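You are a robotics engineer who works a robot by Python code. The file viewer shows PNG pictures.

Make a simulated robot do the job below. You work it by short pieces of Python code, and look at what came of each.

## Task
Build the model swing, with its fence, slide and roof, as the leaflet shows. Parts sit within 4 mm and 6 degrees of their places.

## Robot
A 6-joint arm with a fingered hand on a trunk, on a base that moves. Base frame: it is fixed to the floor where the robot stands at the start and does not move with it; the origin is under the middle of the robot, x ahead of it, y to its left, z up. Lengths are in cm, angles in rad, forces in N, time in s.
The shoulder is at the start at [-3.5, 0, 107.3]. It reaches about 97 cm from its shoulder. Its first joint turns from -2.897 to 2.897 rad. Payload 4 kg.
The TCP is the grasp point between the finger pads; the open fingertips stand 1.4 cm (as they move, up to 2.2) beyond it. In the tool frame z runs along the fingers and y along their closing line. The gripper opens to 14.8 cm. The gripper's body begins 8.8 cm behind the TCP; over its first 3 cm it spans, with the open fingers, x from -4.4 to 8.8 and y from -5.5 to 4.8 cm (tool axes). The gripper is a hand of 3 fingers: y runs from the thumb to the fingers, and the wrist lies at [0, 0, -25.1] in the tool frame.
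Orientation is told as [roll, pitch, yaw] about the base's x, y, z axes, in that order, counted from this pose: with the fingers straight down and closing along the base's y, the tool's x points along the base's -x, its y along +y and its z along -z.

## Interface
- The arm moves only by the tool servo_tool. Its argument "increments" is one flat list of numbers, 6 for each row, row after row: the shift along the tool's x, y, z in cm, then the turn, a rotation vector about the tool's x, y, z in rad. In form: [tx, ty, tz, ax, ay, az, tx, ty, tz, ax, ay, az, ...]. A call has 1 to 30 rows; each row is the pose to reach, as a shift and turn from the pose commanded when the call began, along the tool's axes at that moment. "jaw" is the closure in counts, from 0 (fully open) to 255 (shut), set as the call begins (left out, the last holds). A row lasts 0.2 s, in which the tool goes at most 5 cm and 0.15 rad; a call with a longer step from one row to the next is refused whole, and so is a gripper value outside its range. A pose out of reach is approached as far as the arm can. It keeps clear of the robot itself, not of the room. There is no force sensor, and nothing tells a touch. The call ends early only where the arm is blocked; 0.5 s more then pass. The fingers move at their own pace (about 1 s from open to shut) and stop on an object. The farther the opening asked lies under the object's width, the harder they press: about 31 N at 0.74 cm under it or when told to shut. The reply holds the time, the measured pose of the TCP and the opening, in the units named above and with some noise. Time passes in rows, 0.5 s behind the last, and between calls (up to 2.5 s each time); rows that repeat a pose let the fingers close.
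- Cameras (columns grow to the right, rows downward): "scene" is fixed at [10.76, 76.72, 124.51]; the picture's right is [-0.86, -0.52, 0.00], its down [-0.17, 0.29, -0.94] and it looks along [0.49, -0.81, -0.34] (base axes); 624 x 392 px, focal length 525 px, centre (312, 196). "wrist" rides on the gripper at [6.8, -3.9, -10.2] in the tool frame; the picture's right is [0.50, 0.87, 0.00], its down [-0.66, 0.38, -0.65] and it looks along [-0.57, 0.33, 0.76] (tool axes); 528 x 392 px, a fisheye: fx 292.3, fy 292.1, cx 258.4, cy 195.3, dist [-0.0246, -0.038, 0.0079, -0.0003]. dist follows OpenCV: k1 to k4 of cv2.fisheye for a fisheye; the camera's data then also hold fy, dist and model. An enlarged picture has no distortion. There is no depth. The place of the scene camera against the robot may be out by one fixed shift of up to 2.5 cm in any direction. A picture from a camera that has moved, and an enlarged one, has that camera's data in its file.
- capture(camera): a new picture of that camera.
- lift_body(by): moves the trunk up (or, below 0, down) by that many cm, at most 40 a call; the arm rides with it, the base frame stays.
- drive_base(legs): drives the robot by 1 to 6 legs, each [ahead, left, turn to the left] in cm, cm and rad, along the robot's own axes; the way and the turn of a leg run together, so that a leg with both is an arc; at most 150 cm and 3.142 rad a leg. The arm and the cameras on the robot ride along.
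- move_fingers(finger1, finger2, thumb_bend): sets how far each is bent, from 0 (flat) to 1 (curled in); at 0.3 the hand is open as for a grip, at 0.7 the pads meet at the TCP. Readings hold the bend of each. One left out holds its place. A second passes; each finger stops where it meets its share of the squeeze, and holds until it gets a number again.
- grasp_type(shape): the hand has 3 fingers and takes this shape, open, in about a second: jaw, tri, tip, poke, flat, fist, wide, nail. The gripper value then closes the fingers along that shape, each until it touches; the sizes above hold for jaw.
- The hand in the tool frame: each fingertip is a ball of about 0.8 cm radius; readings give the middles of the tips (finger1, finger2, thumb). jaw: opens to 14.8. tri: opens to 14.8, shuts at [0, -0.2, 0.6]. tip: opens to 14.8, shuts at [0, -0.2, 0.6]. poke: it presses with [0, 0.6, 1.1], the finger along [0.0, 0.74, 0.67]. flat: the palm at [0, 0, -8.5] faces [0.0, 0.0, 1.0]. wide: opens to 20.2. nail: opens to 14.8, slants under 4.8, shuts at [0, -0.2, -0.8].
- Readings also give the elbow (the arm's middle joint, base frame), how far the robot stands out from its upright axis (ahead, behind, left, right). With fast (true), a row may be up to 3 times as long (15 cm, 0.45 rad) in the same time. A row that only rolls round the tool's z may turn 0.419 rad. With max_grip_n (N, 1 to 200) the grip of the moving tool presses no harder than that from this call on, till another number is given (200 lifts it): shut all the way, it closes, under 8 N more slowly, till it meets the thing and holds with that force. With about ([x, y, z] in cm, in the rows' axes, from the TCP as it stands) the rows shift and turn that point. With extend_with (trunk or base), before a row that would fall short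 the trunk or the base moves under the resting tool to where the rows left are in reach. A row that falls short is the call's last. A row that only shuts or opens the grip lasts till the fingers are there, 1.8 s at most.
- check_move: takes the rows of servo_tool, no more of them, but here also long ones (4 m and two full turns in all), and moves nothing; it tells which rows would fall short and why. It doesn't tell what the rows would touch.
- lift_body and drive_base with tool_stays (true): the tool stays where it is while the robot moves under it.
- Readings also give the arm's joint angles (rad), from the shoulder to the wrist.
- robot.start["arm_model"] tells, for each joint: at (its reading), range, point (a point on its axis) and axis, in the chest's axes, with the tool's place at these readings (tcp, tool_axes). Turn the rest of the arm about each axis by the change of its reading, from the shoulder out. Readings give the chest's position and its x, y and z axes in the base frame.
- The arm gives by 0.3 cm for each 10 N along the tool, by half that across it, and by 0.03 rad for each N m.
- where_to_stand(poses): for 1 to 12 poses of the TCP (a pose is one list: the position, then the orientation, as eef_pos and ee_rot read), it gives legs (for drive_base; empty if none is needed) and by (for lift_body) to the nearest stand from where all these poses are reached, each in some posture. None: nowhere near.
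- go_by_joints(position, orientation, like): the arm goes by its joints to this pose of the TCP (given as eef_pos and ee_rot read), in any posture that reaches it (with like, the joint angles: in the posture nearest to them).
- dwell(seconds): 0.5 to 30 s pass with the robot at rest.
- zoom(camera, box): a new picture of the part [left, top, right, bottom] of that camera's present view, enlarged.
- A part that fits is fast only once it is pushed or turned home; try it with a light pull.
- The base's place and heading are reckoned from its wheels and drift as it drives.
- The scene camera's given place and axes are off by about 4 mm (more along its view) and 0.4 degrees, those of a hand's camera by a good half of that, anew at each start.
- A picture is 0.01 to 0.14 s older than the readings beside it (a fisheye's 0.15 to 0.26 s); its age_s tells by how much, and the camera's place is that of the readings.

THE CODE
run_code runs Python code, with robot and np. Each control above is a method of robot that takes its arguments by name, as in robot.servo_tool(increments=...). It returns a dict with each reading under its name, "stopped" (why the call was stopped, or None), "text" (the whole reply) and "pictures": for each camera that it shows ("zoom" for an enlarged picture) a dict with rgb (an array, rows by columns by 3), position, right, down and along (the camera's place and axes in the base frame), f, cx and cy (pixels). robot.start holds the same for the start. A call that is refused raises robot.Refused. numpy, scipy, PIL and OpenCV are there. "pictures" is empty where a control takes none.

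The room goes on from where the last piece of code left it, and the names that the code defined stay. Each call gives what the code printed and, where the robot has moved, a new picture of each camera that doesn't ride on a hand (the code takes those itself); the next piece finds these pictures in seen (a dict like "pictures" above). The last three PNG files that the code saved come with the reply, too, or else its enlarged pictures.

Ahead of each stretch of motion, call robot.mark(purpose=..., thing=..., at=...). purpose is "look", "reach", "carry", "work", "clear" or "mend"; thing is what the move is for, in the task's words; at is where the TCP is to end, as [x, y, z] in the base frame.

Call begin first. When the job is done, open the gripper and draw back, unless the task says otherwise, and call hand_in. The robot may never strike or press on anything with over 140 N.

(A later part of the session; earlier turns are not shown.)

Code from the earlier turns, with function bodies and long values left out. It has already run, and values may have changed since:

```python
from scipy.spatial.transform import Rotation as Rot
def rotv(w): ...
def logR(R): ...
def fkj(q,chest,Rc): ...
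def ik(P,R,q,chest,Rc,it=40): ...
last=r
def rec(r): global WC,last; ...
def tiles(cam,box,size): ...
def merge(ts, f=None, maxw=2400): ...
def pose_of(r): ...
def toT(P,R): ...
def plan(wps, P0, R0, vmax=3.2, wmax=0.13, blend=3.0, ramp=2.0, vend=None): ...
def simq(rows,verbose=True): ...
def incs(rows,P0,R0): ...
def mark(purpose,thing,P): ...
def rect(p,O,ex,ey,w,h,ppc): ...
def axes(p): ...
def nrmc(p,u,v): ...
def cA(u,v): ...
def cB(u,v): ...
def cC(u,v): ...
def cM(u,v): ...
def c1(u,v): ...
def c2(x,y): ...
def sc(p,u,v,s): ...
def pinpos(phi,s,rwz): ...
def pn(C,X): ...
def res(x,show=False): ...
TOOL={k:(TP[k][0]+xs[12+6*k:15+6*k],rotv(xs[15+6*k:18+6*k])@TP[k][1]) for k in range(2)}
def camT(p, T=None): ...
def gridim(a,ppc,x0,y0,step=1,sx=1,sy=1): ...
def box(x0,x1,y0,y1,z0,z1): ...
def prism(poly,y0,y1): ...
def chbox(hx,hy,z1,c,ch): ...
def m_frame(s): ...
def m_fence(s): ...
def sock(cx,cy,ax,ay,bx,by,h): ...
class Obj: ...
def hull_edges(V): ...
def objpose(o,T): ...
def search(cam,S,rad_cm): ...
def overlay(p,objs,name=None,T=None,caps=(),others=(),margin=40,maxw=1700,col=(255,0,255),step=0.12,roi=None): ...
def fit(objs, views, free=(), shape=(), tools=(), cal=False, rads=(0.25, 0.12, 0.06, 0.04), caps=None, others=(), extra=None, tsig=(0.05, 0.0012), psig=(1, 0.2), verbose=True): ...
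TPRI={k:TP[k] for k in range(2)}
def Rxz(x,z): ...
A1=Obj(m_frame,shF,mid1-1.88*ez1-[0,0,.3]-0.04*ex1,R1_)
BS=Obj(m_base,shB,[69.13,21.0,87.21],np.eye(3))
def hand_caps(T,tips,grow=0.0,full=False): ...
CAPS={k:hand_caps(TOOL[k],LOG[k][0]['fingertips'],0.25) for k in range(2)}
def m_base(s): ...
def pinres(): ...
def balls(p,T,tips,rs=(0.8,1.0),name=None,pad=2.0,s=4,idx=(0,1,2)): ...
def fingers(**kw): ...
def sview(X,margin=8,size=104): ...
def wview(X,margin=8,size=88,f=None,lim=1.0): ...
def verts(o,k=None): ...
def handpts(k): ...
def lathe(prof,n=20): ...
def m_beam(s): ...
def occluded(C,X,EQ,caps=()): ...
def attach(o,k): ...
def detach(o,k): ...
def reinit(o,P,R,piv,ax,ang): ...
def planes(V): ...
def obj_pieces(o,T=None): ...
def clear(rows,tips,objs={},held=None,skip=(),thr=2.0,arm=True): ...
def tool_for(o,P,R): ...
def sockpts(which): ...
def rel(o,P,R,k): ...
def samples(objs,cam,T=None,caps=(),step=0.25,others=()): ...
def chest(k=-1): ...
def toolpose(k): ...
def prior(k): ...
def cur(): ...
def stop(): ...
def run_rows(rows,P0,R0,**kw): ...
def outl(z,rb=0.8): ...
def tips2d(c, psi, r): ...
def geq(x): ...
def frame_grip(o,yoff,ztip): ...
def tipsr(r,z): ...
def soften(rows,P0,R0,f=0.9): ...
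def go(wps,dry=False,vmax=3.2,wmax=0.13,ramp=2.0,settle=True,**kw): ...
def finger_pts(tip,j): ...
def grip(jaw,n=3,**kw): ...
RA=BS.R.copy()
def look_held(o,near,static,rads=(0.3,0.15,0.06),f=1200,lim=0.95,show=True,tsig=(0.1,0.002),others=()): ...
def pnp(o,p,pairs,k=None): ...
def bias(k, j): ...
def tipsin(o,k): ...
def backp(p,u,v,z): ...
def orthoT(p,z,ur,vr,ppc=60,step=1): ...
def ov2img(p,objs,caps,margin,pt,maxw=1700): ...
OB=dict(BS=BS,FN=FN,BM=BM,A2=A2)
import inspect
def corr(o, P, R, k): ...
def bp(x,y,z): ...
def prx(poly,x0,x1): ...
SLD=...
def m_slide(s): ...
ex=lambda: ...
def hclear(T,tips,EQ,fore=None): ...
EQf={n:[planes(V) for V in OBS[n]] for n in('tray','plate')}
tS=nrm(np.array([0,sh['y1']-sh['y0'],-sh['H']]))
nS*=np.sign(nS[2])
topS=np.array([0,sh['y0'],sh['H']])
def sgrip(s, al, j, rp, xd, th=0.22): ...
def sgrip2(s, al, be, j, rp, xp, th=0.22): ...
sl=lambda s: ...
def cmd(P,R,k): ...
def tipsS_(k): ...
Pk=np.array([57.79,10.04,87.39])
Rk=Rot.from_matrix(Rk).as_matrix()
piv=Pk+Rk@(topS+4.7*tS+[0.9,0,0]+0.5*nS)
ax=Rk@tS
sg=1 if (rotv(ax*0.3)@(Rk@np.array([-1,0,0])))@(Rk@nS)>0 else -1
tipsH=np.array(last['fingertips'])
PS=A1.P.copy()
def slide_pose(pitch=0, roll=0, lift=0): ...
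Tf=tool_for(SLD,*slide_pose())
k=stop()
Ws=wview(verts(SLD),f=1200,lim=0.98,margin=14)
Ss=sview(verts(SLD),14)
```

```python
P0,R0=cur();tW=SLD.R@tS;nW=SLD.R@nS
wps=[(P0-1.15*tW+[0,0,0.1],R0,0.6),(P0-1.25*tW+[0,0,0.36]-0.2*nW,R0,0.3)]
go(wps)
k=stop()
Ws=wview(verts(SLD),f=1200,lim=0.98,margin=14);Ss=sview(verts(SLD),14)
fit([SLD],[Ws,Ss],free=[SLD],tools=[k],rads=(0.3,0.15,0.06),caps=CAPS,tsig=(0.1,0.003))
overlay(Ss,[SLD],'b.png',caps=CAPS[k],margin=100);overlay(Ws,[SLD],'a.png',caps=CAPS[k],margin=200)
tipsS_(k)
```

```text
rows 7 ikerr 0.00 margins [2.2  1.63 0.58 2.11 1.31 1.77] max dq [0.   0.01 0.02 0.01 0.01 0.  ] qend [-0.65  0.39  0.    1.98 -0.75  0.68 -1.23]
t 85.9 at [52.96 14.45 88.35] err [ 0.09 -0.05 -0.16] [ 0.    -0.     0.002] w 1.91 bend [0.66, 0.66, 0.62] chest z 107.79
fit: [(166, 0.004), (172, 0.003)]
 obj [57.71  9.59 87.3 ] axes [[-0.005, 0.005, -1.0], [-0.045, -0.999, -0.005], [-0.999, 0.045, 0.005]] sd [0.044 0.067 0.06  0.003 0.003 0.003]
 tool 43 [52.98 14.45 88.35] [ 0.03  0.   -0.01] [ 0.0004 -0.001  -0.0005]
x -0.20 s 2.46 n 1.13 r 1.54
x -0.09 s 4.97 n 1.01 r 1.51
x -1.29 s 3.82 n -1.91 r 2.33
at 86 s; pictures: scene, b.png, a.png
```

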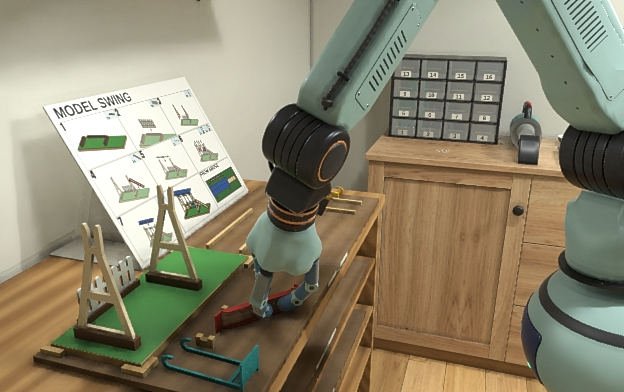

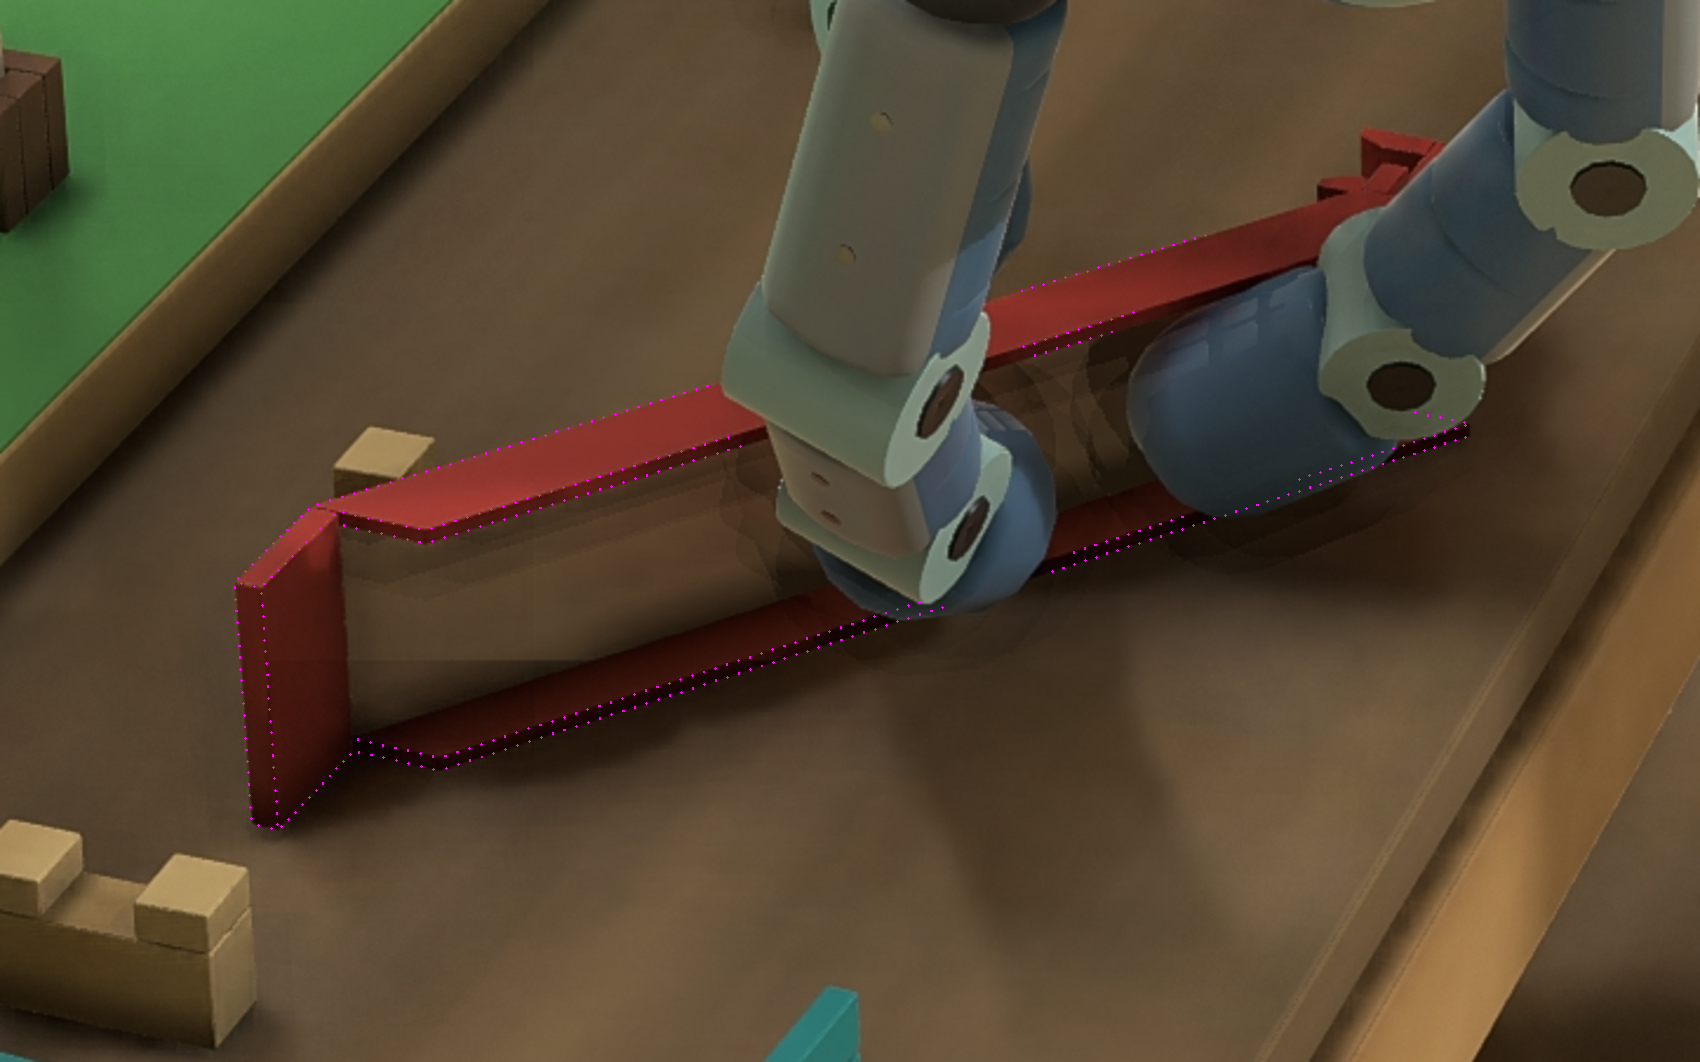

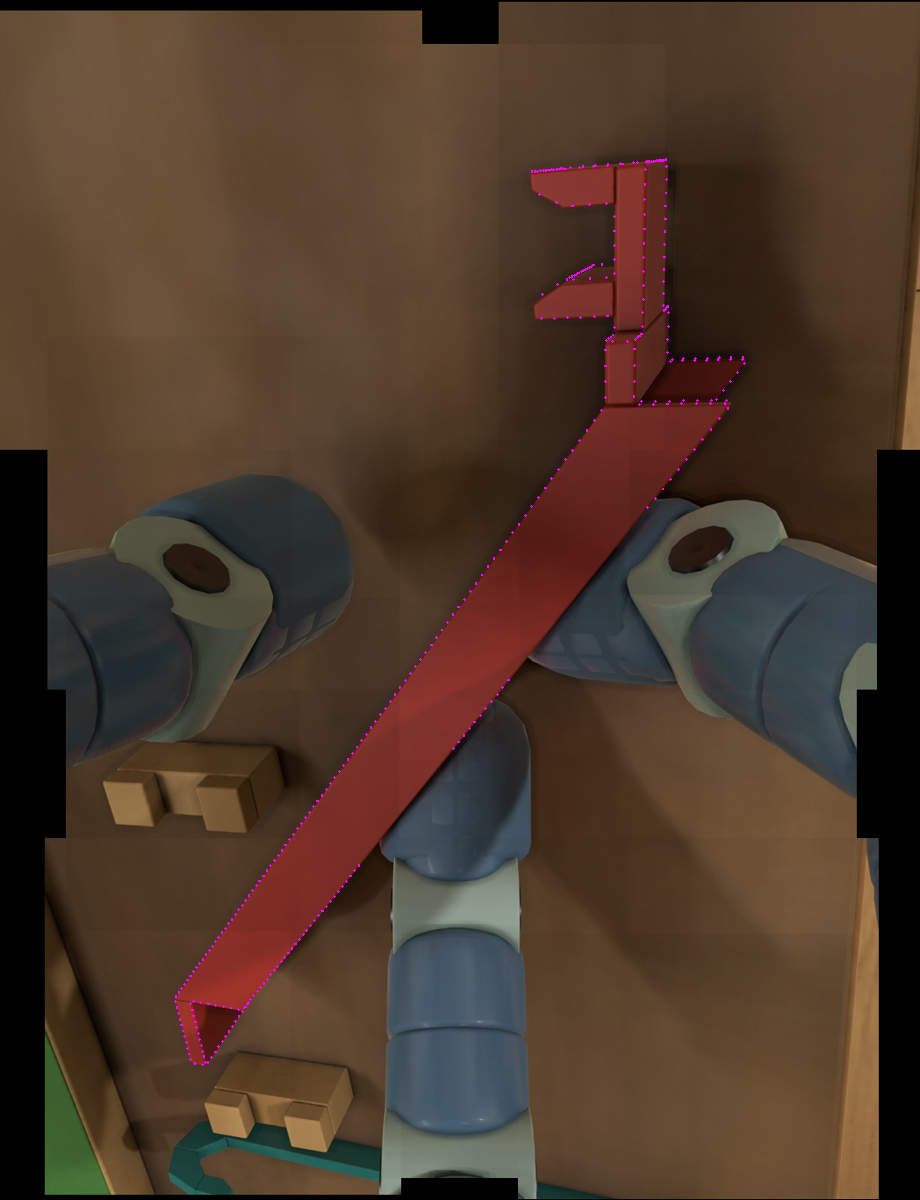

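```python
mark('reach','slide',cur()[0])
Pk,Rk=SLD.P.copy(),SLD.R.copy()
fingers(thumb_bend=0.72)
k=stop()
Ws=wview(verts(SLD),f=1200,lim=0.98,margin=14);Ss=sview(verts(SLD),14)
TOOL[k]=TPRI[k]=TOOL[k-1]
def multi(o,views,P,R,piv,ax,angs,rads=(0.25,0.12,0.06)):
    out=[]
    for a in angs:
        reinit(o,P,R,piv,ax,a);fit([o],views,free=[o],rads=rads,caps=CAPS,verbose=False)
        n=0
        for p in views:
            kk=p.get('k',p.get('ks'));cam=camT(p);S=samples([o],cam,TOOL.get(kk),CAPS.get(kk,()))
            if len(S): n+=search(cam,S,0.03)[0].mean()
        out.append((n,o.P.copy(),o.R.copy()));print(round(a,2),round(n,2),np.degrees(logR(o.R@R.T)).round(1))
    n,o.P,o.R=max(out,key=lambda x:x[0])
multi(SLD,[Ws,Ss],Pk,Rk,Pk+Rk@(topS+3.7*tS+[0.5,0,0]+0.3*nS),sg*(Rk@tS),(0,0.12,0.24))
overlay(Ss,[SLD],'b.png',caps=CAPS[k],margin=100);overlay(Ws,[SLD],'a.png',caps=CAPS[k],margin=200)
tipsS_(k)
```

```text
None [0.66, 0.65, 0.7] [[1.24, 0.98, 0.57], [-1.32, 0.85, 0.75], [-0.02, -0.56, 0.6]] 0.57 fingers
0 1.88 [-2.  -2.4  0.1]
0.12 1.88 [-2.1 -2.4  0.1]
0.24 1.87 [-2.1 -2.5  0.1]
x -0.18 s 2.45 n 1.06 r 1.58
x -0.04 s 5.02 n 0.93 r 1.57
x -0.61 s 3.74 n -0.39 r 0.56
at 87 s; pictures: scene, b.png, a.png
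```

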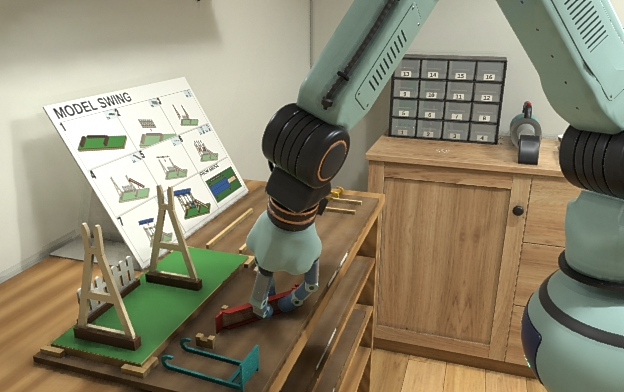

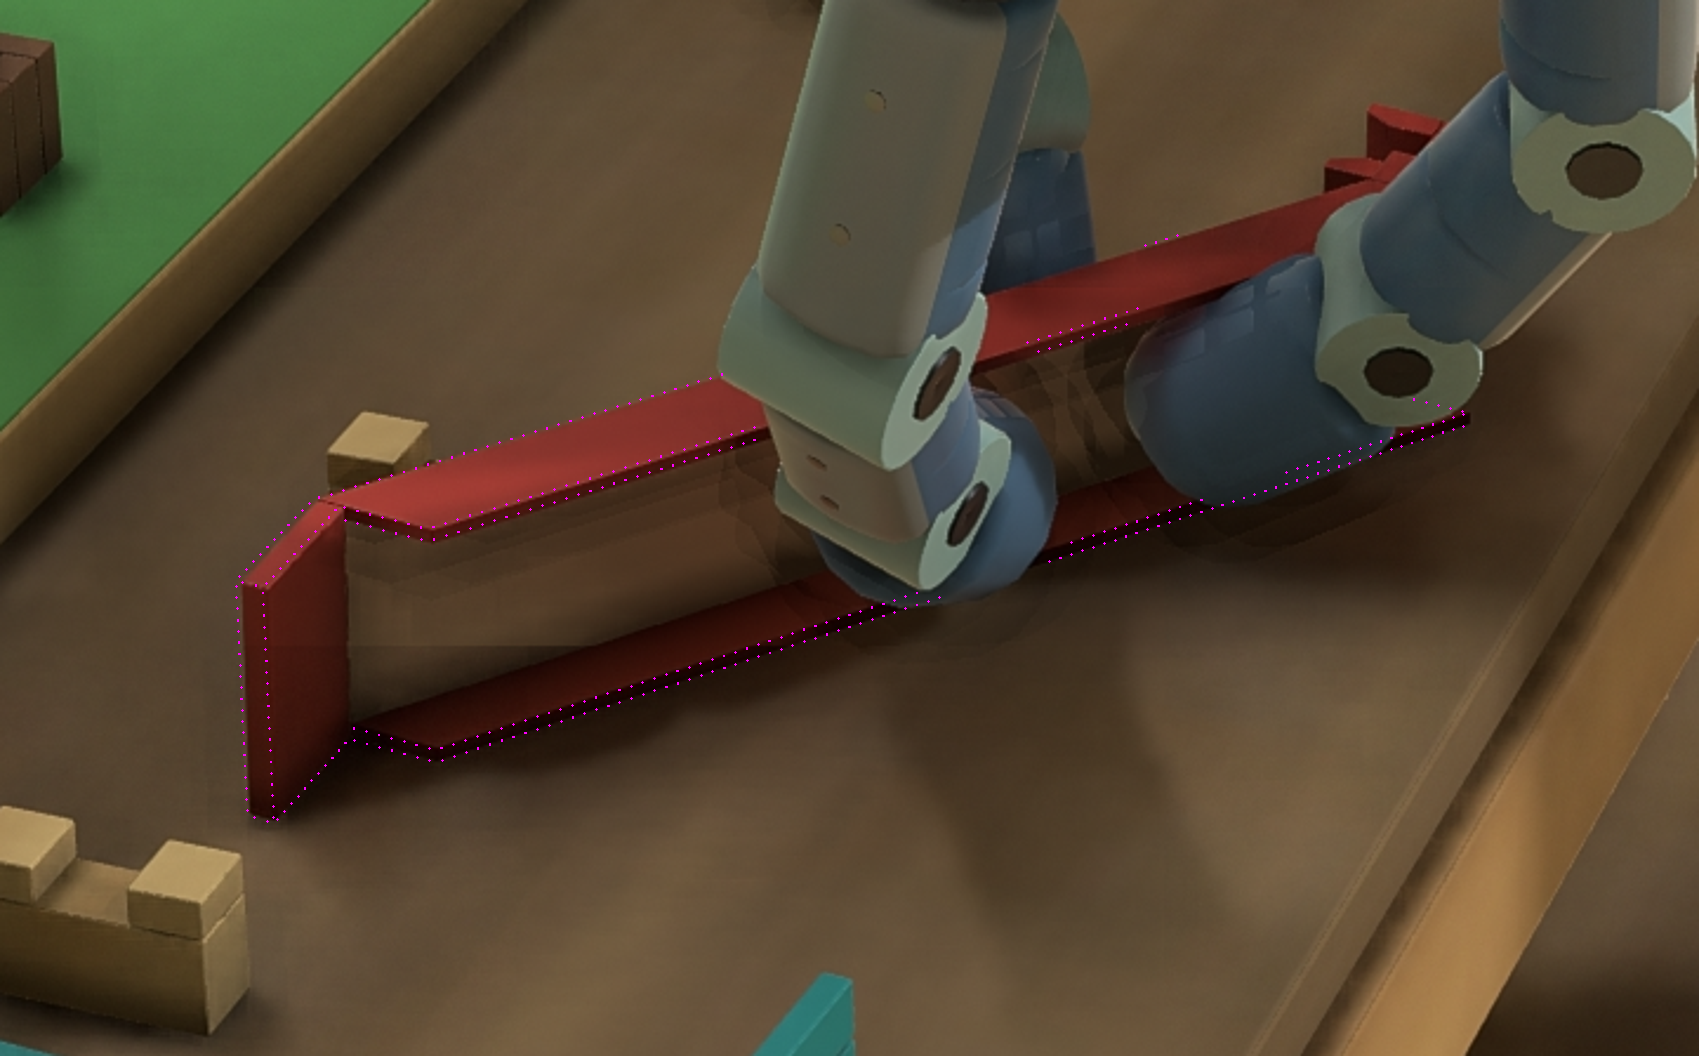

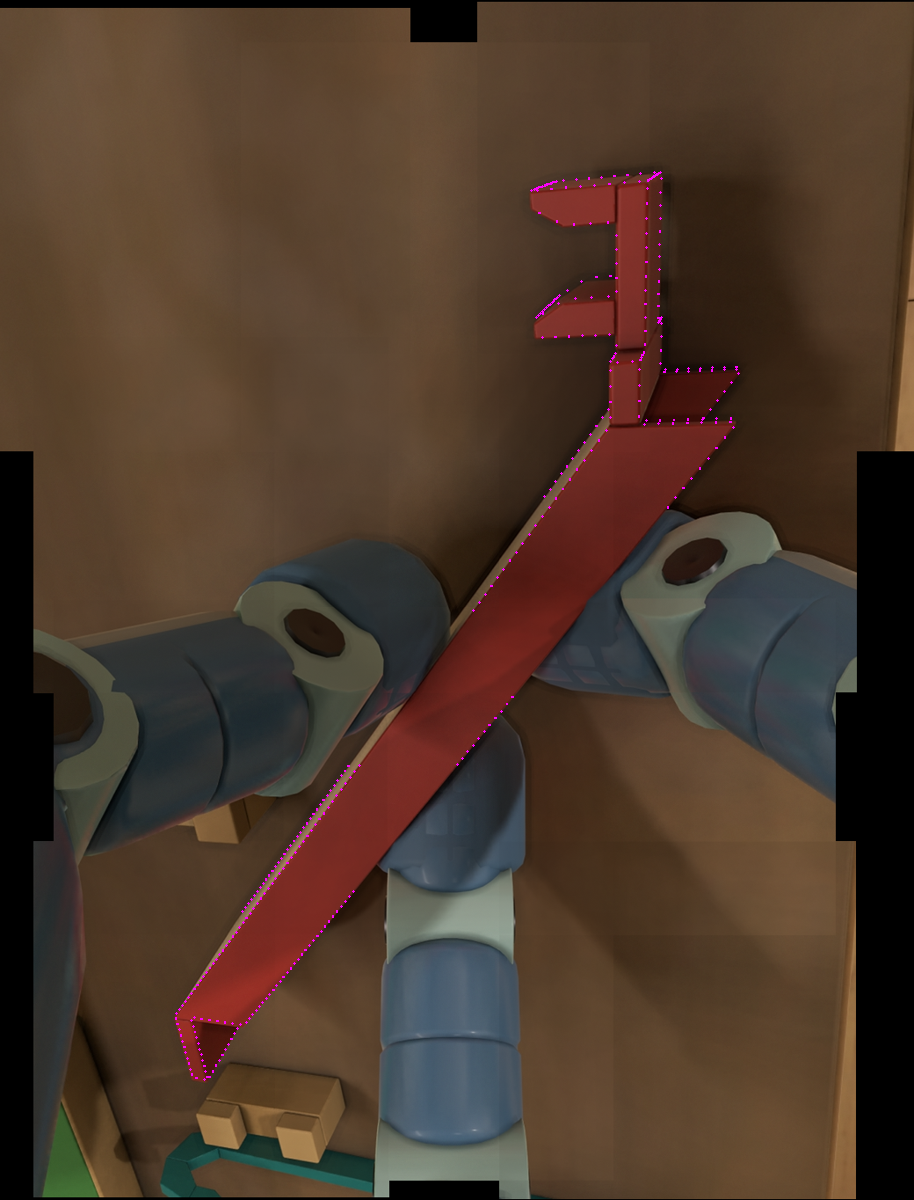

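```python
attach(SLD,k)
tipsH=np.array(last['fingertips'])
Tf=tool_for(SLD,*slide_pose());to=tipsH.copy();to[2,1]-=1.0
print(hclear(Tf,tipsH,EQf),hclear(Tf,to,EQf))
def jplan(qw,vmax=3.2,wmax=0.135,ramp=2.0,vs=None):
    c,Rc=chest();qw=[np.array(q,float) for q in qw];dt=0.05;Qd=[qw[0]]
    for i in range(len(qw)-1):
        N=200;qq=[qw[i]+s*(qw[i+1]-qw[i]) for s in np.linspace(0,1,N+1)];T=[fkj(q,c,Rc)[:2] for q in qq]
        v=vs[i] if vs else vmax
        d=np.r_[0,np.cumsum([max(np.linalg.norm(T[j+1][0]-T[j][0])/v,np.linalg.norm(logR(T[j+1][1]@T[j][1].T))/wmax) for j in range(N)])]
        n=int(np.ceil(d[-1]/dt))
        for s in np.interp(np.arange(1,n+1)/n*d[-1],d,np.linspace(0,1,N+1)): Qd.append(qw[i]+s*(qw[i+1]-qw[i]))
    kk=int(ramp/dt);Qd=np.array([Qd[0]]*kk+Qd+[Qd[-1]]*kk);ker=np.ones(kk)/kk
    Qd=np.array([np.convolve(Qd[:,j],ker,'valid') for j in range(7)]).T
    n=int(np.ceil((len(Qd)-1)*dt));idx=np.round(np.arange(1,n+1)/n*(len(Qd)-1)).astype(int)
    return [fkj(Qd[i],c,Rc)[:2] for i in idx],Qd[idx]
c0,Rc0=chest();q0=np.array(last['joint angles']);P0,R0=cur()
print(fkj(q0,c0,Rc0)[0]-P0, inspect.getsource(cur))
qa,_=ik(P0,R0,q0,c0,Rc0)
qb,e1=ik(P0+[0,0,5],R0,qa,c0,Rc0)
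Tpre=(Tf[0]+[0,-1.9,1.25],Tf[1])
qd,e2=ik(*Tpre,[-0.28,0.58,0,2.25,0.08,-1.15,0.62],c0,Rc0)
qc,e3=ik(Tpre[0]+[-2.5,-1.5,3.5],Tpre[1],qd,c0,Rc0)
print(qa.round(2),qb.round(2),qc.round(2),qd.round(2),e1,e2,e3)
rows,Qd=jplan([qa,qb,qc,qd],vs=[2,3.2,1.5]);rows=soften(rows,P0,R0)
simq(rows)
print(np.array([r[0] for r in rows]).round(1)[::2]);print(Qd[:,5].round(2))
clear(rows[3:],tipsH,OB,held=SLD,skip=('slide',),thr=4)
```

```text
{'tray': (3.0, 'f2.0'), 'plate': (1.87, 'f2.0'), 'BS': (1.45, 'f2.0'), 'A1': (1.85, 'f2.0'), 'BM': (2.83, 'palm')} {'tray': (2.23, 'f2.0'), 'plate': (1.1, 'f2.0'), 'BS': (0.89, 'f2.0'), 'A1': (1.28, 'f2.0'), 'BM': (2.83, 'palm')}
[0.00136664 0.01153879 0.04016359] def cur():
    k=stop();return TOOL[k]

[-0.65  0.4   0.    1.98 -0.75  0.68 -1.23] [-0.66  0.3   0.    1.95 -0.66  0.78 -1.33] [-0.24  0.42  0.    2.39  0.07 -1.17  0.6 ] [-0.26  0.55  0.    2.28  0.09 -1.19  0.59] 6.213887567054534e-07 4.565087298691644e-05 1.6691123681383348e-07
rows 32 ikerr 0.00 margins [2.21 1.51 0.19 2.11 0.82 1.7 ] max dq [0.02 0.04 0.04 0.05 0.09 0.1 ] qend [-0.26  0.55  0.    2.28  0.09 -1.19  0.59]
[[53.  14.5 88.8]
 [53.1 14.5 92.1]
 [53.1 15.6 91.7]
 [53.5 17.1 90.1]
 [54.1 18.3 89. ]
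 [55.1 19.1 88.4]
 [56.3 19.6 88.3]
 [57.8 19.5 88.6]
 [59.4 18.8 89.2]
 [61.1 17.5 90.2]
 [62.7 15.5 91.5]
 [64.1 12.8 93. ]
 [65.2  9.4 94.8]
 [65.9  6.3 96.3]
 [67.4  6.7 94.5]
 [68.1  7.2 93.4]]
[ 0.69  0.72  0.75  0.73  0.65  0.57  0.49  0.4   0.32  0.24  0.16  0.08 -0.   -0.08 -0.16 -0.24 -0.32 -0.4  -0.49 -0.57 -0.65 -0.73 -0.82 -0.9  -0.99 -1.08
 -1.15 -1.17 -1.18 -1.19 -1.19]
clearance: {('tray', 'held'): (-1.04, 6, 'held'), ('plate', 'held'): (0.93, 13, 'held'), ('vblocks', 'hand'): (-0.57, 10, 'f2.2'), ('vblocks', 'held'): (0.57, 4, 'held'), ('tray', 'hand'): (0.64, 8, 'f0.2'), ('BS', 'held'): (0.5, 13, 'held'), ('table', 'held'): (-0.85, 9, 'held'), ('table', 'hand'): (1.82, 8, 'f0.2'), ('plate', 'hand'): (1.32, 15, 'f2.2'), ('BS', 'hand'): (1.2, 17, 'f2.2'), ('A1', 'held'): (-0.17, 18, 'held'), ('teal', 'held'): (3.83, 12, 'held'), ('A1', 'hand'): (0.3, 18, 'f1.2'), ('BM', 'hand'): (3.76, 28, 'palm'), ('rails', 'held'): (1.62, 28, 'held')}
at 87 s; pictures: none, as the robot has not moved
```

```python
def ikpos(P,q,c,Rc):
    q=np.array(q,float)
    for _ in range(30):
        p,r,J,_=fkj(q,c,Rc);e=P-p
        if np.linalg.norm(e)<1e-4: break
        dq=np.linalg.solve(J[:3,:3].T@J[:3,:3]+0.1*np.eye(3),J[:3,:3].T@e);q[[0,1,3]]+=dq*min(1,0.3/np.abs(dq).max())
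    return q
def wpath(qa,qb,Ps,ss,n=6):
    # wrist joints linear from qa to qb (progress ss at points Ps); arm joints follow the TCP polyline
    c,Rc=chest();out=[];q=qa.copy()
    for i in range(len(Ps)-1):
        for t in np.arange(1,n+1)/n:
            s=ss[i]+t*(ss[i+1]-ss[i]);q=q.copy();q[4:]=qa[4:]+s*(qb[4:]-qa[4:]);q=ikpos(np.array(Ps[i])+t*(np.array(Ps[i+1])-np.array(Ps[i])),q,c,Rc);out.append(q)
    return out
qb,_=ik(P0+[0,0,3],R0,qa,c0,Rc0)
Pc_=Tpre[0]+[-0.8,-1.8,2.2];qc,_=ik(Pc_,Tpre[1],qd,c0,Rc0)
mid=wpath(qb,qc,[P0+[0,0,3],(53.5,13,96),(58,8,99),(64,4.5,98.5),Pc_],[0,0.12,0.5,0.88,1])
rows,Qd=jplan([qa,qb]+mid+[qd],vs=[1.6]+[3.2]*len(mid)+[1.0],wmax=0.135);rows=soften(rows,P0,R0)
simq(rows)
print(np.array([r[0] for r in rows]).round(1)[::3]);print(Qd[:,5].round(2))
clear(rows[3:],tipsH,OB,held=SLD,skip=('slide',),thr=4)
print(robot.check_move(increments=incs(rows[1::2],P0,R0))['text'])
```

```text
rows 33 ikerr 0.00 margins [2.21 1.5  0.14 2.11 0.82 1.73] max dq [0.03 0.08 0.04 0.04 0.09 0.09] qend [-0.26  0.55  0.    2.28  0.09 -1.19  0.59]
[[53.  14.5 88.7]
 [53.1 14.1 92.6]
 [53.6 12.9 95.9]
 [54.9 11.4 96.9]
 [56.2 10.  97.8]
 [57.6  8.5 98.7]
 [59.4  7.2 98.9]
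 [61.5  6.  98.7]
 [63.8  4.8 98.4]
 [67.2  5.5 95.6]
 [68.1  7.  93.5]]
[ 0.69  0.71  0.71  0.67  0.61  0.55  0.49  0.42  0.35  0.28  0.21  0.14  0.07 -0.   -0.08 -0.15 -0.23 -0.3  -0.39 -0.46 -0.55 -0.63 -0.72 -0.81 -0.9  -0.99
 -1.08 -1.15 -1.17 -1.18 -1.19 -1.19]
clearance: {('tray', 'held'): (2.44, 29, 'held'), ('plate', 'held'): (1.31, 29, 'held'), ('vblocks', 'hand'): (3.26, 0, 'f1.2'), ('vblocks', 'held'): (2.7, 0, 'held'), ('BS', 'held'): (1.25, 29, 'held'), ('A1', 'held'): (1.04, 29, 'held'), ('rails', 'held'): (1.62, 29, 'held'), ('plate', 'hand'): (3.12, 29, 'f2.0'), ('BS', 'hand'): (3.07, 29, 'f2.0'), ('table', 'held'): (3.62, 29, 'held'), ('BM', 'hand'): (3.76, 29, 'palm'), ('A1', 'hand'): (3.75, 29, 'f2.0')}
every row is in reach
fingertips at the last pose, as now bent (base frame): [[65.4, 23.2, 94.7], [65.9, 21.3, 93.1], [64.9, 23.0, 92.7]]
at 87 s; pictures: scene
```

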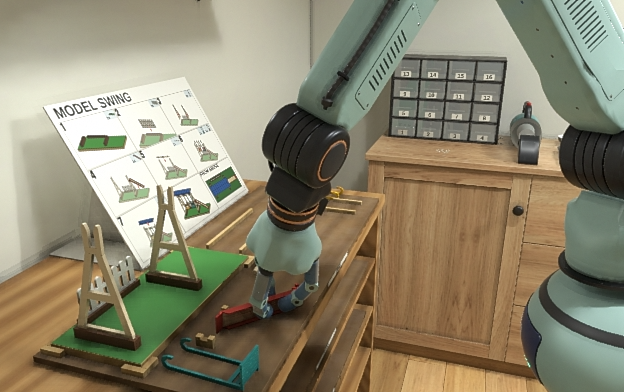

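```python
mark('carry','slide',Tf[0])
go([(P0+[0,-0.1,3.5],R0,1.3)])
k=stop()
Ws=wview(verts(SLD,k),f=1200,lim=0.98,margin=14);Ss=sview(verts(SLD,k),14)
Pk,Rk=SLD.P.copy(),SLD.R.copy()
fit([SLD],[Ws,Ss],free=[SLD],tools=[k],rads=(0.3,0.15,0.06),caps=CAPS,tsig=(0.1,0.003))
print(SLD.P-Pk,np.degrees(logR(SLD.R@Rk.T)))
overlay(Ss,[SLD],'b.png',caps=CAPS[k],margin=100);overlay(Ws,[SLD],'a.png',caps=CAPS[k],margin=200)
tipsS_(k)
```

```text
rows 6 ikerr 0.00 margins [2.21 1.66 0.58 2.11 1.26 1.7 ] max dq [0.   0.02 0.01 0.02 0.02 0.03] qend [-0.65  0.33  0.    1.97 -0.69  0.75 -1.3 ]
t 88.6 at [52.95 14.29 91.91] err [-0.03 -0.07  0.06] [0.001 0.001 0.001] w 0.55 bend [0.65, 0.65, 0.71] chest z 107.79
fit: [(90, 0.005), (106, 0.019)]
 obj [ 0.77 -5.72  3.23] axes [[-0.002, 0.352, 0.936], [0.805, -0.554, 0.211], [0.593, 0.754, -0.283]] sd [0.016 0.017 0.043 0.004 0.003 0.001]
 tool 45 [52.9  14.25 91.9 ] [-0.05 -0.04 -0.01] [-0.0009  0.0001  0.0006]
[-0.0567678   0.26465624  0.28051336] [-3.13750314 -0.11714626 -0.22122922]
x -0.03 s 2.35 n 1.16 r 1.82
x 0.04 s 4.99 n 0.97 r 1.69
x -0.92 s 3.68 n -0.24 r 0.40
at 89 s; pictures: scene, b.png, a.png
```

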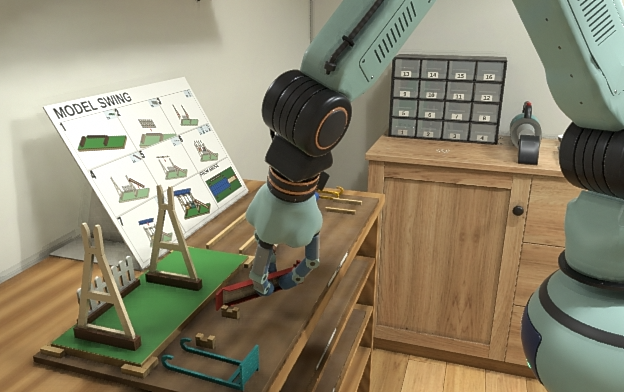

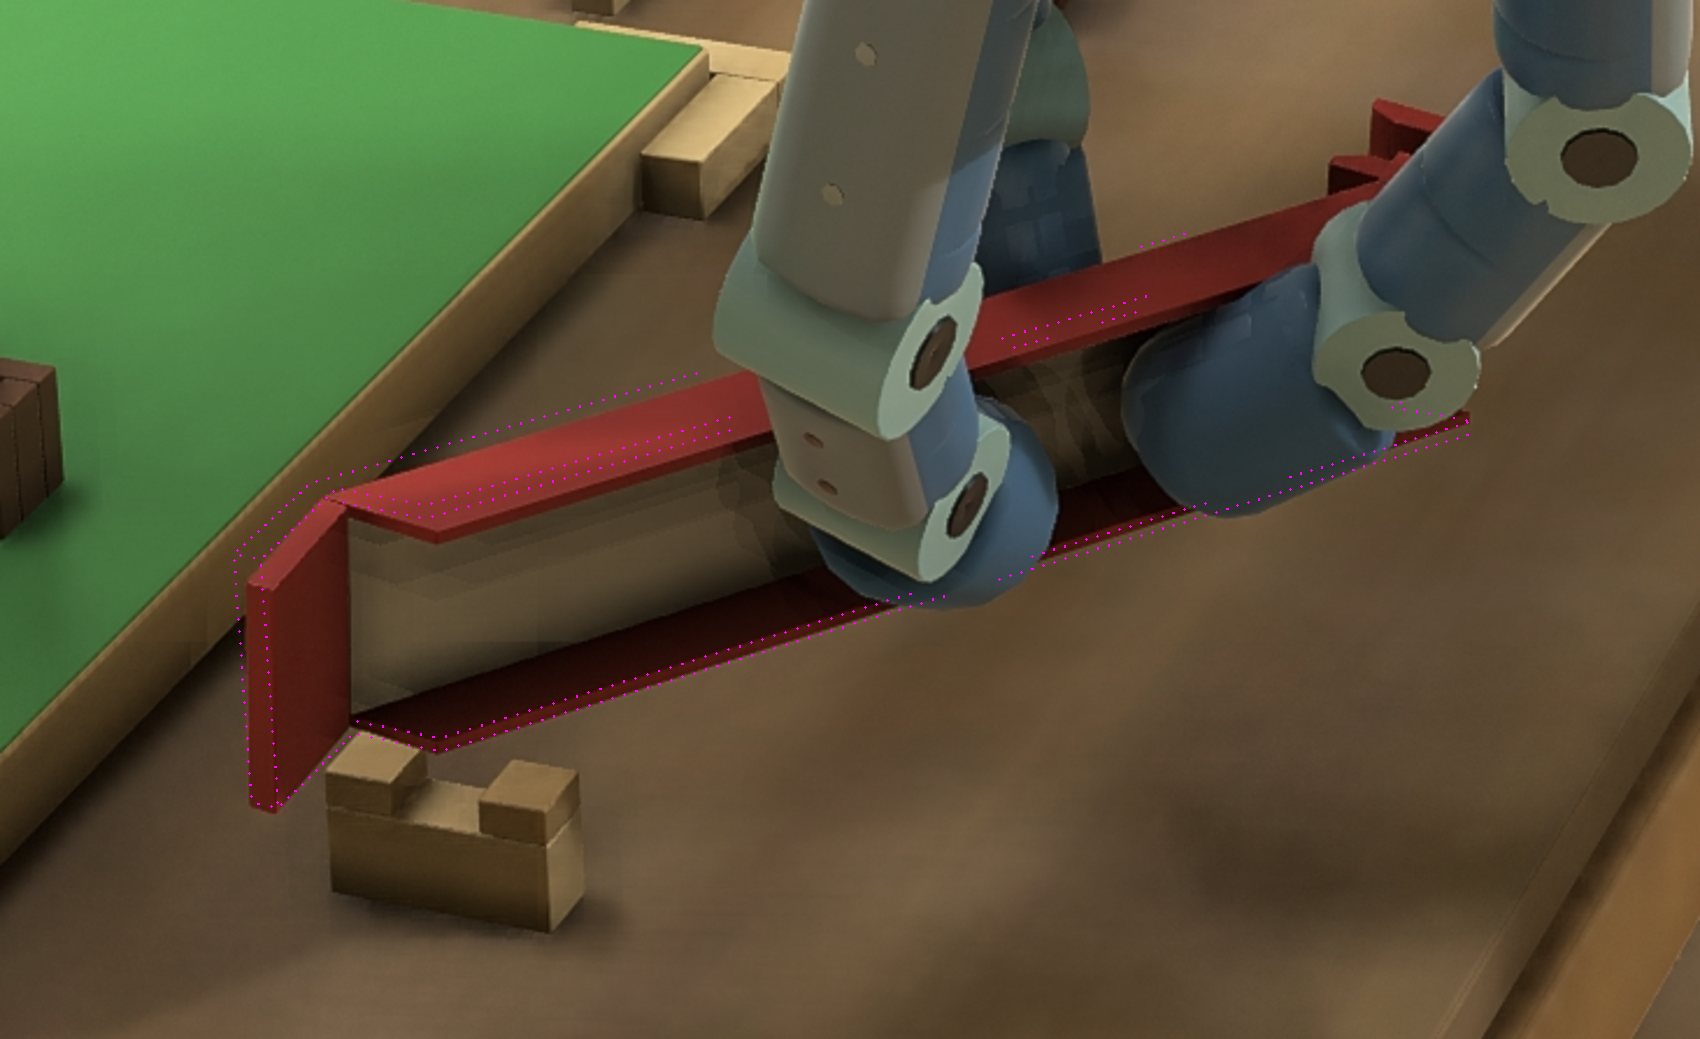

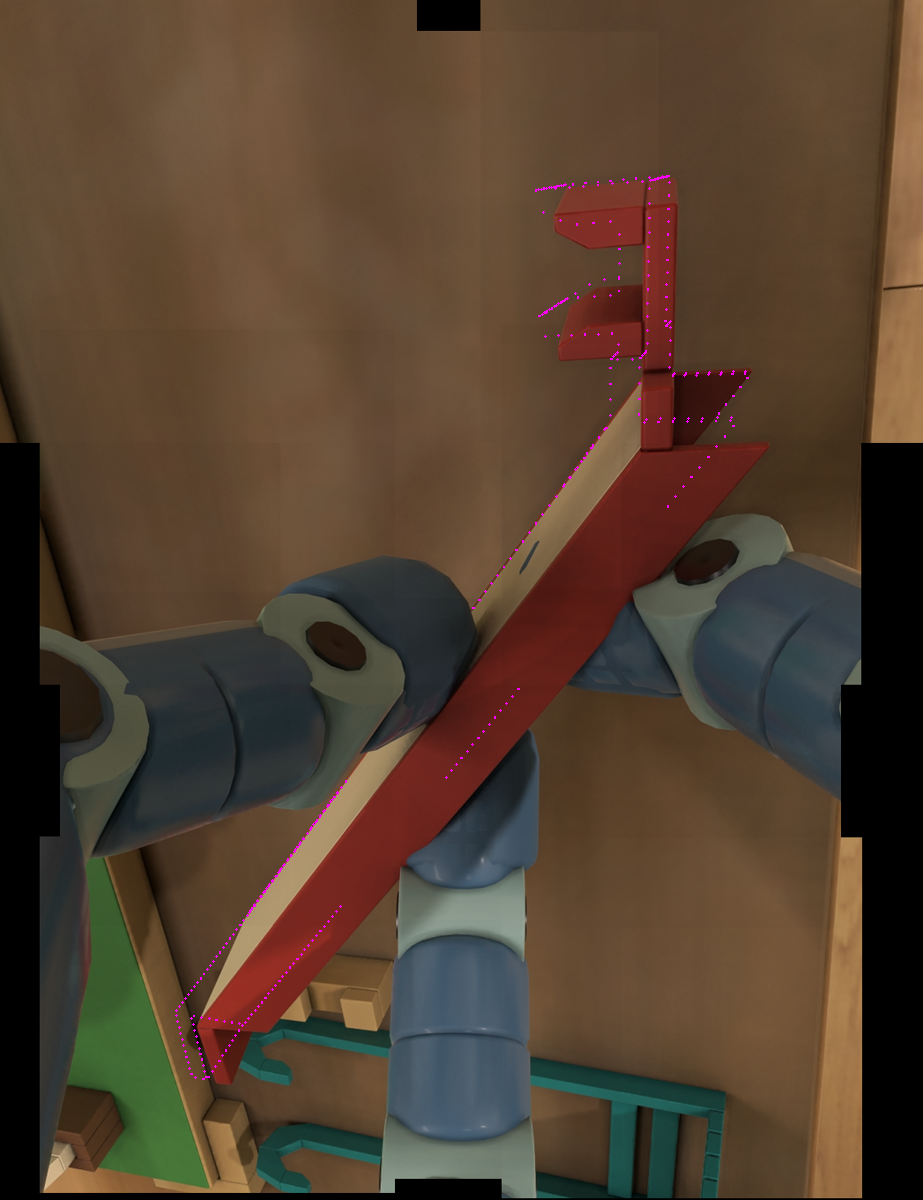

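```python
TOOL[k]=TPRI[k]
sgh=sg
multi(SLD,[Ws,Ss],Pk,Rk,Pk+Rk@(topS+3.7*tS+[0.5,0,0]+0.3*nS),sg*(Rk@tS),(0.08,0.16,0.24))
fit([SLD],[Ws,Ss],free=[SLD],tools=[k],rads=(0.12,0.06),caps=CAPS,tsig=(0.1,0.003))
overlay(Ss,[SLD],'b.png',caps=CAPS[k],margin=100);overlay(Ws,[SLD],'a.png',caps=CAPS[k],margin=200)
tipsS_(k)
tipsH=np.array(last['fingertips'])
Tf=tool_for(SLD,*slide_pose());to=tipsH.copy();to[2,1]-=1.0
print(hclear(Tf,tipsH,EQf),hclear(Tf,to,EQf))
```

```text
0.08 1.13 [ 5.9  0.9 -0.4]
0.16 1.95 [ 5.9  0.9 -0.5]
0.24 1.95 [ 5.9  0.9 -0.5]
fit: [(161, 0.009), (173, 0.005)]
 obj [ 0.81 -5.85  2.1 ] axes [[0.015, 0.205, 0.979], [0.804, -0.584, 0.11], [0.594, 0.786, -0.174]] sd [0.009 0.01  0.028 0.003 0.002 0.001]
 tool 45 [53.01 14.21 91.89] [ 0.06 -0.07 -0.02] [-0.0028 -0.0029  0.0002]
x -0.03 s 2.39 n 0.97 r 1.82
x 0.03 s 5.04 n 0.79 r 1.69
x -0.72 s 3.72 n -0.55 r 0.40
{'tray': (2.04, 'f2.0'), 'plate': (0.91, 'f2.0'), 'BS': (0.63, 'f2.0'), 'A1': (1.03, 'f2.0'), 'BM': (1.75, 'palm')} {'tray': (1.34, 'f2.0'), 'plate': (0.21, 'f2.0'), 'BS': (0.17, 'f2.0'), 'A1': (0.53, 'f2.0'), 'BM': (1.75, 'palm')}
at 89 s; pictures: b.png, a.png
```

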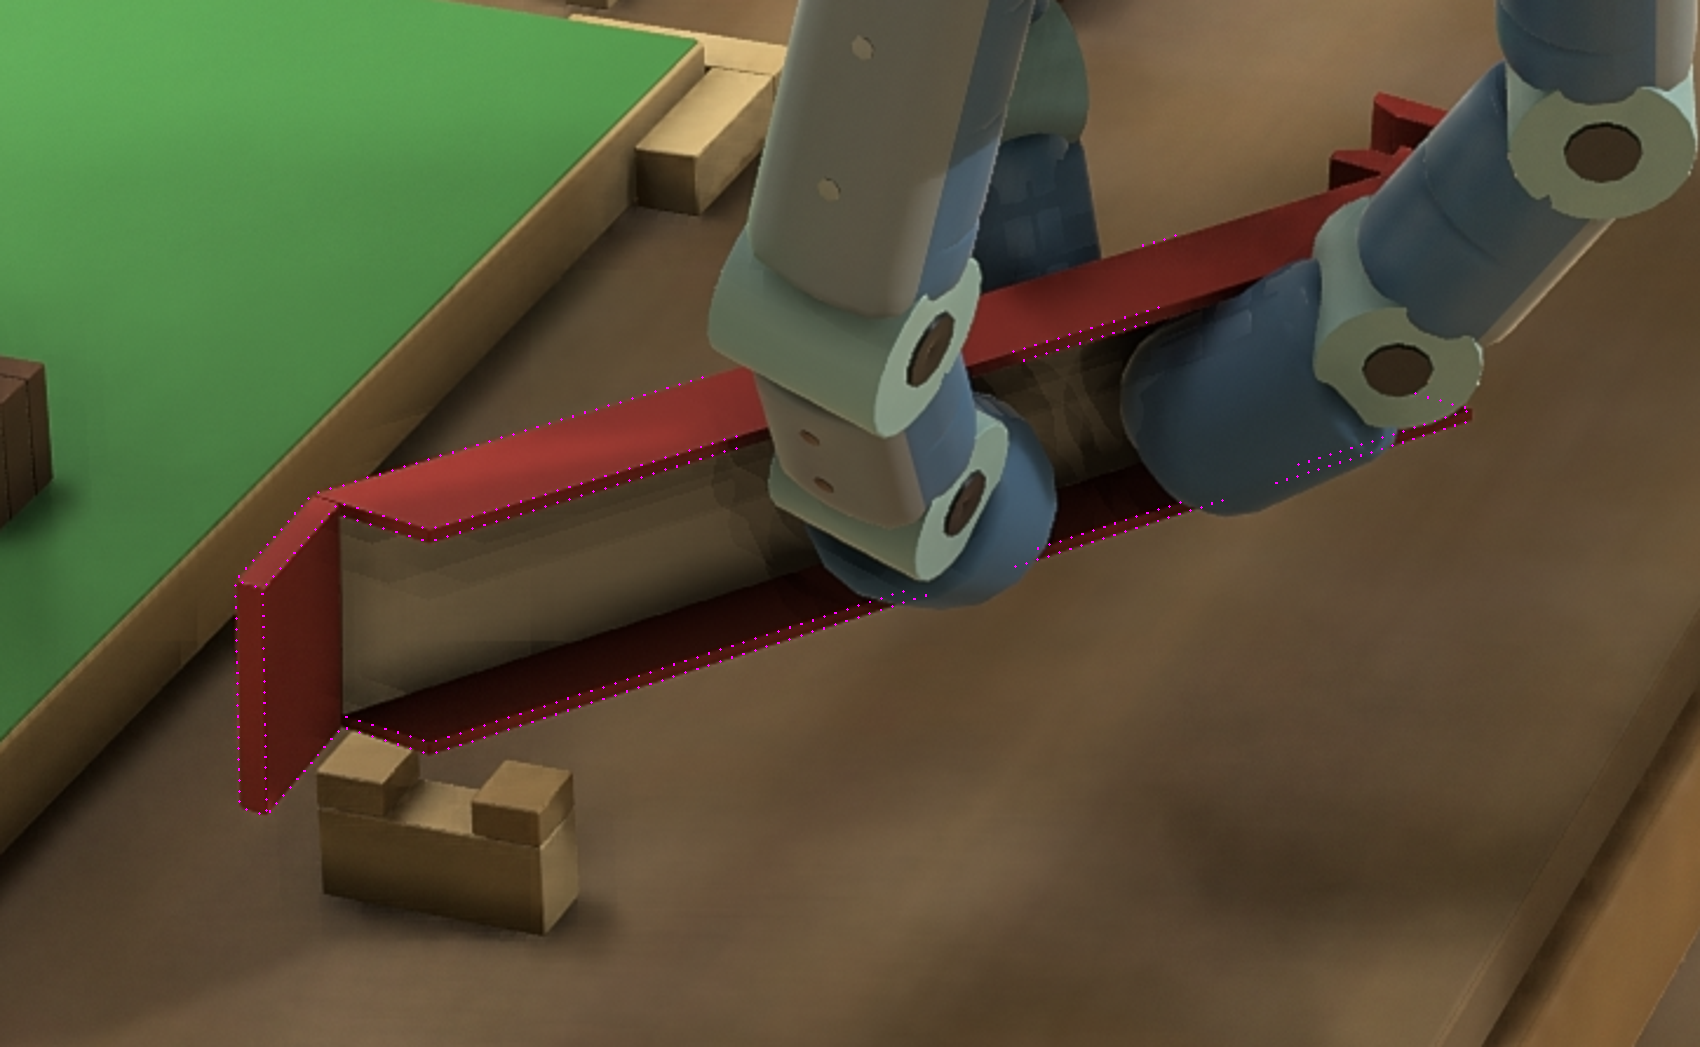

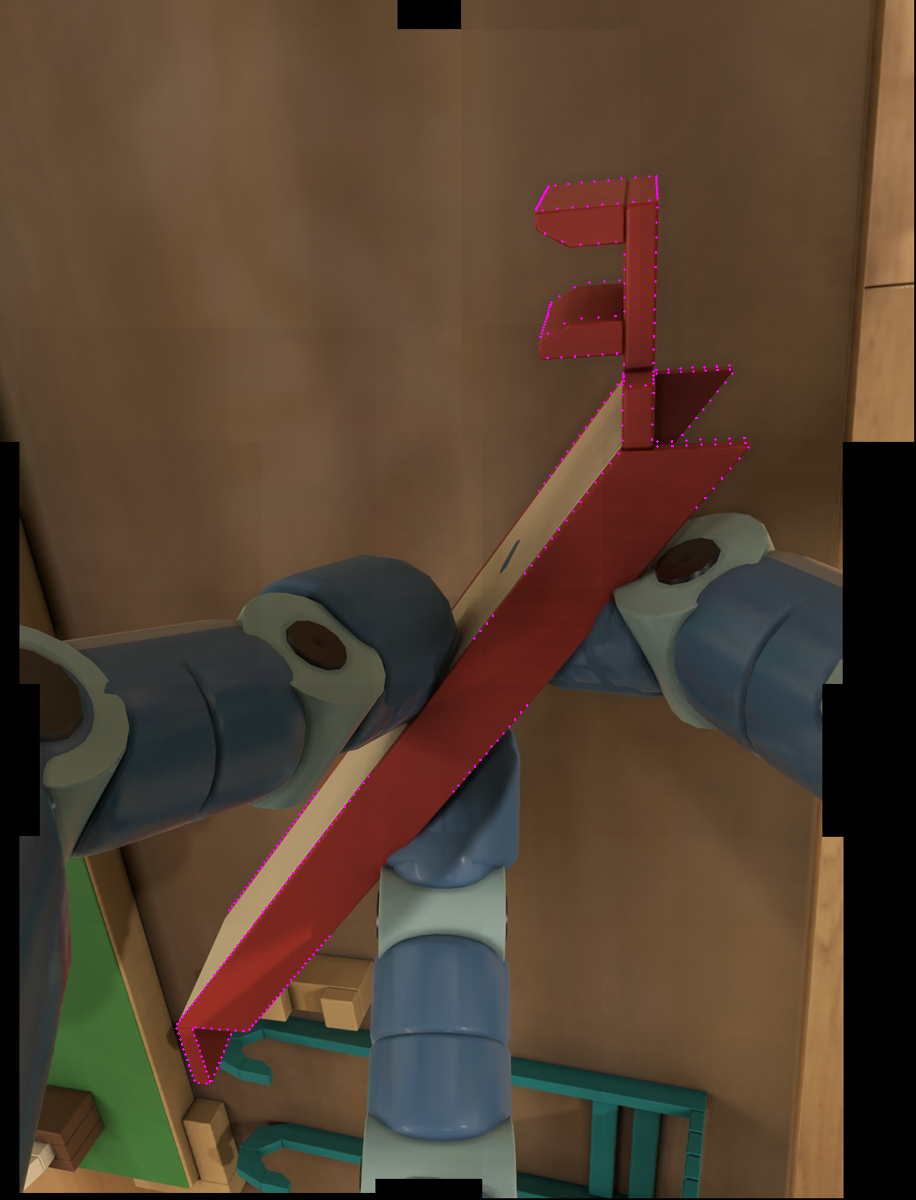

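```python
c0,Rc0=chest();q0=np.array(last['joint angles']);P0,R0=cur()
qa,_=ik(P0,R0,q0,c0,Rc0)
Tpre=(Tf[0]+[0,-2.0,1.3],Tf[1])
qd,e2=ik(*Tpre,[-0.28,0.58,0,2.25,0.08,-1.15,0.62],c0,Rc0)
Pc_=Tpre[0]+[-0.8,-1.8,2.2];qc,_=ik(Pc_,Tpre[1],qd,c0,Rc0)
mid=wpath(qa,qc,[P0,(53.7,12.8,96),(58.3,8,99),(64.3,4.8,98.3),Pc_],[0,0.12,0.5,0.88,1])
rows,Qd=jplan([qa]+mid+[qd],vs=[3.2]*len(mid)+[1.0],wmax=0.146);rows=soften(rows,P0,R0)
qs,em,mg=simq(rows)
clear(rows,tipsH,OB,held=SLD,skip=('slide',),thr=3)
print(robot.check_move(increments=incs(rows[::-2][::-1],P0,R0))['text'], Qd[:,5].round(2))
```

```text
rows 29 ikerr 0.00 margins [2.21 1.44 0.13 2.18 0.7  1.69] max dq [0.04 0.09 0.05 0.05 0.11 0.11] qend [-0.31  0.62  0.    2.26  0.21 -1.31  0.57]
clearance: {('vblocks', 'hand'): (2.72, 0, 'f1.2'), ('vblocks', 'held'): (2.21, 0, 'held'), ('A1', 'held'): (1.14, 28, 'held'), ('plate', 'held'): (1.36, 28, 'held'), ('BS', 'held'): (1.3, 28, 'held'), ('plate', 'hand'): (2.21, 28, 'f2.0'), ('rails', 'held'): (1.67, 28, 'held'), ('BS', 'hand'): (2.17, 28, 'f2.0'), ('tray', 'held'): (2.49, 28, 'held'), ('BM', 'hand'): (2.83, 28, 'palm')}
would fall short: row 13 (row 13: joint 4 at its end (1 is at the shoulder); short by 1.8 cm and 3.979 rad; another posture of the arm reaches the last pose; with extend_with the robot looks for a place from which the rows are in reach)
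fingertips at the last pose, as now bent (base frame): [[65.4, 23.4, 94.6], [65.9, 21.4, 92.9], [64.8, 23.1, 92.6]] [ 0.73  0.68  0.61  0.54  0.47  0.39  0.31  0.23  0.15  0.07 -0.01 -0.1  -0.19 -0.27 -0.36 -0.46 -0.55 -0.65 -0.75 -0.85 -0.96 -1.07 -1.18 -1.27 -1.3  -1.3
 -1.31 -1.31]
at 89 s; pictures: scene
```

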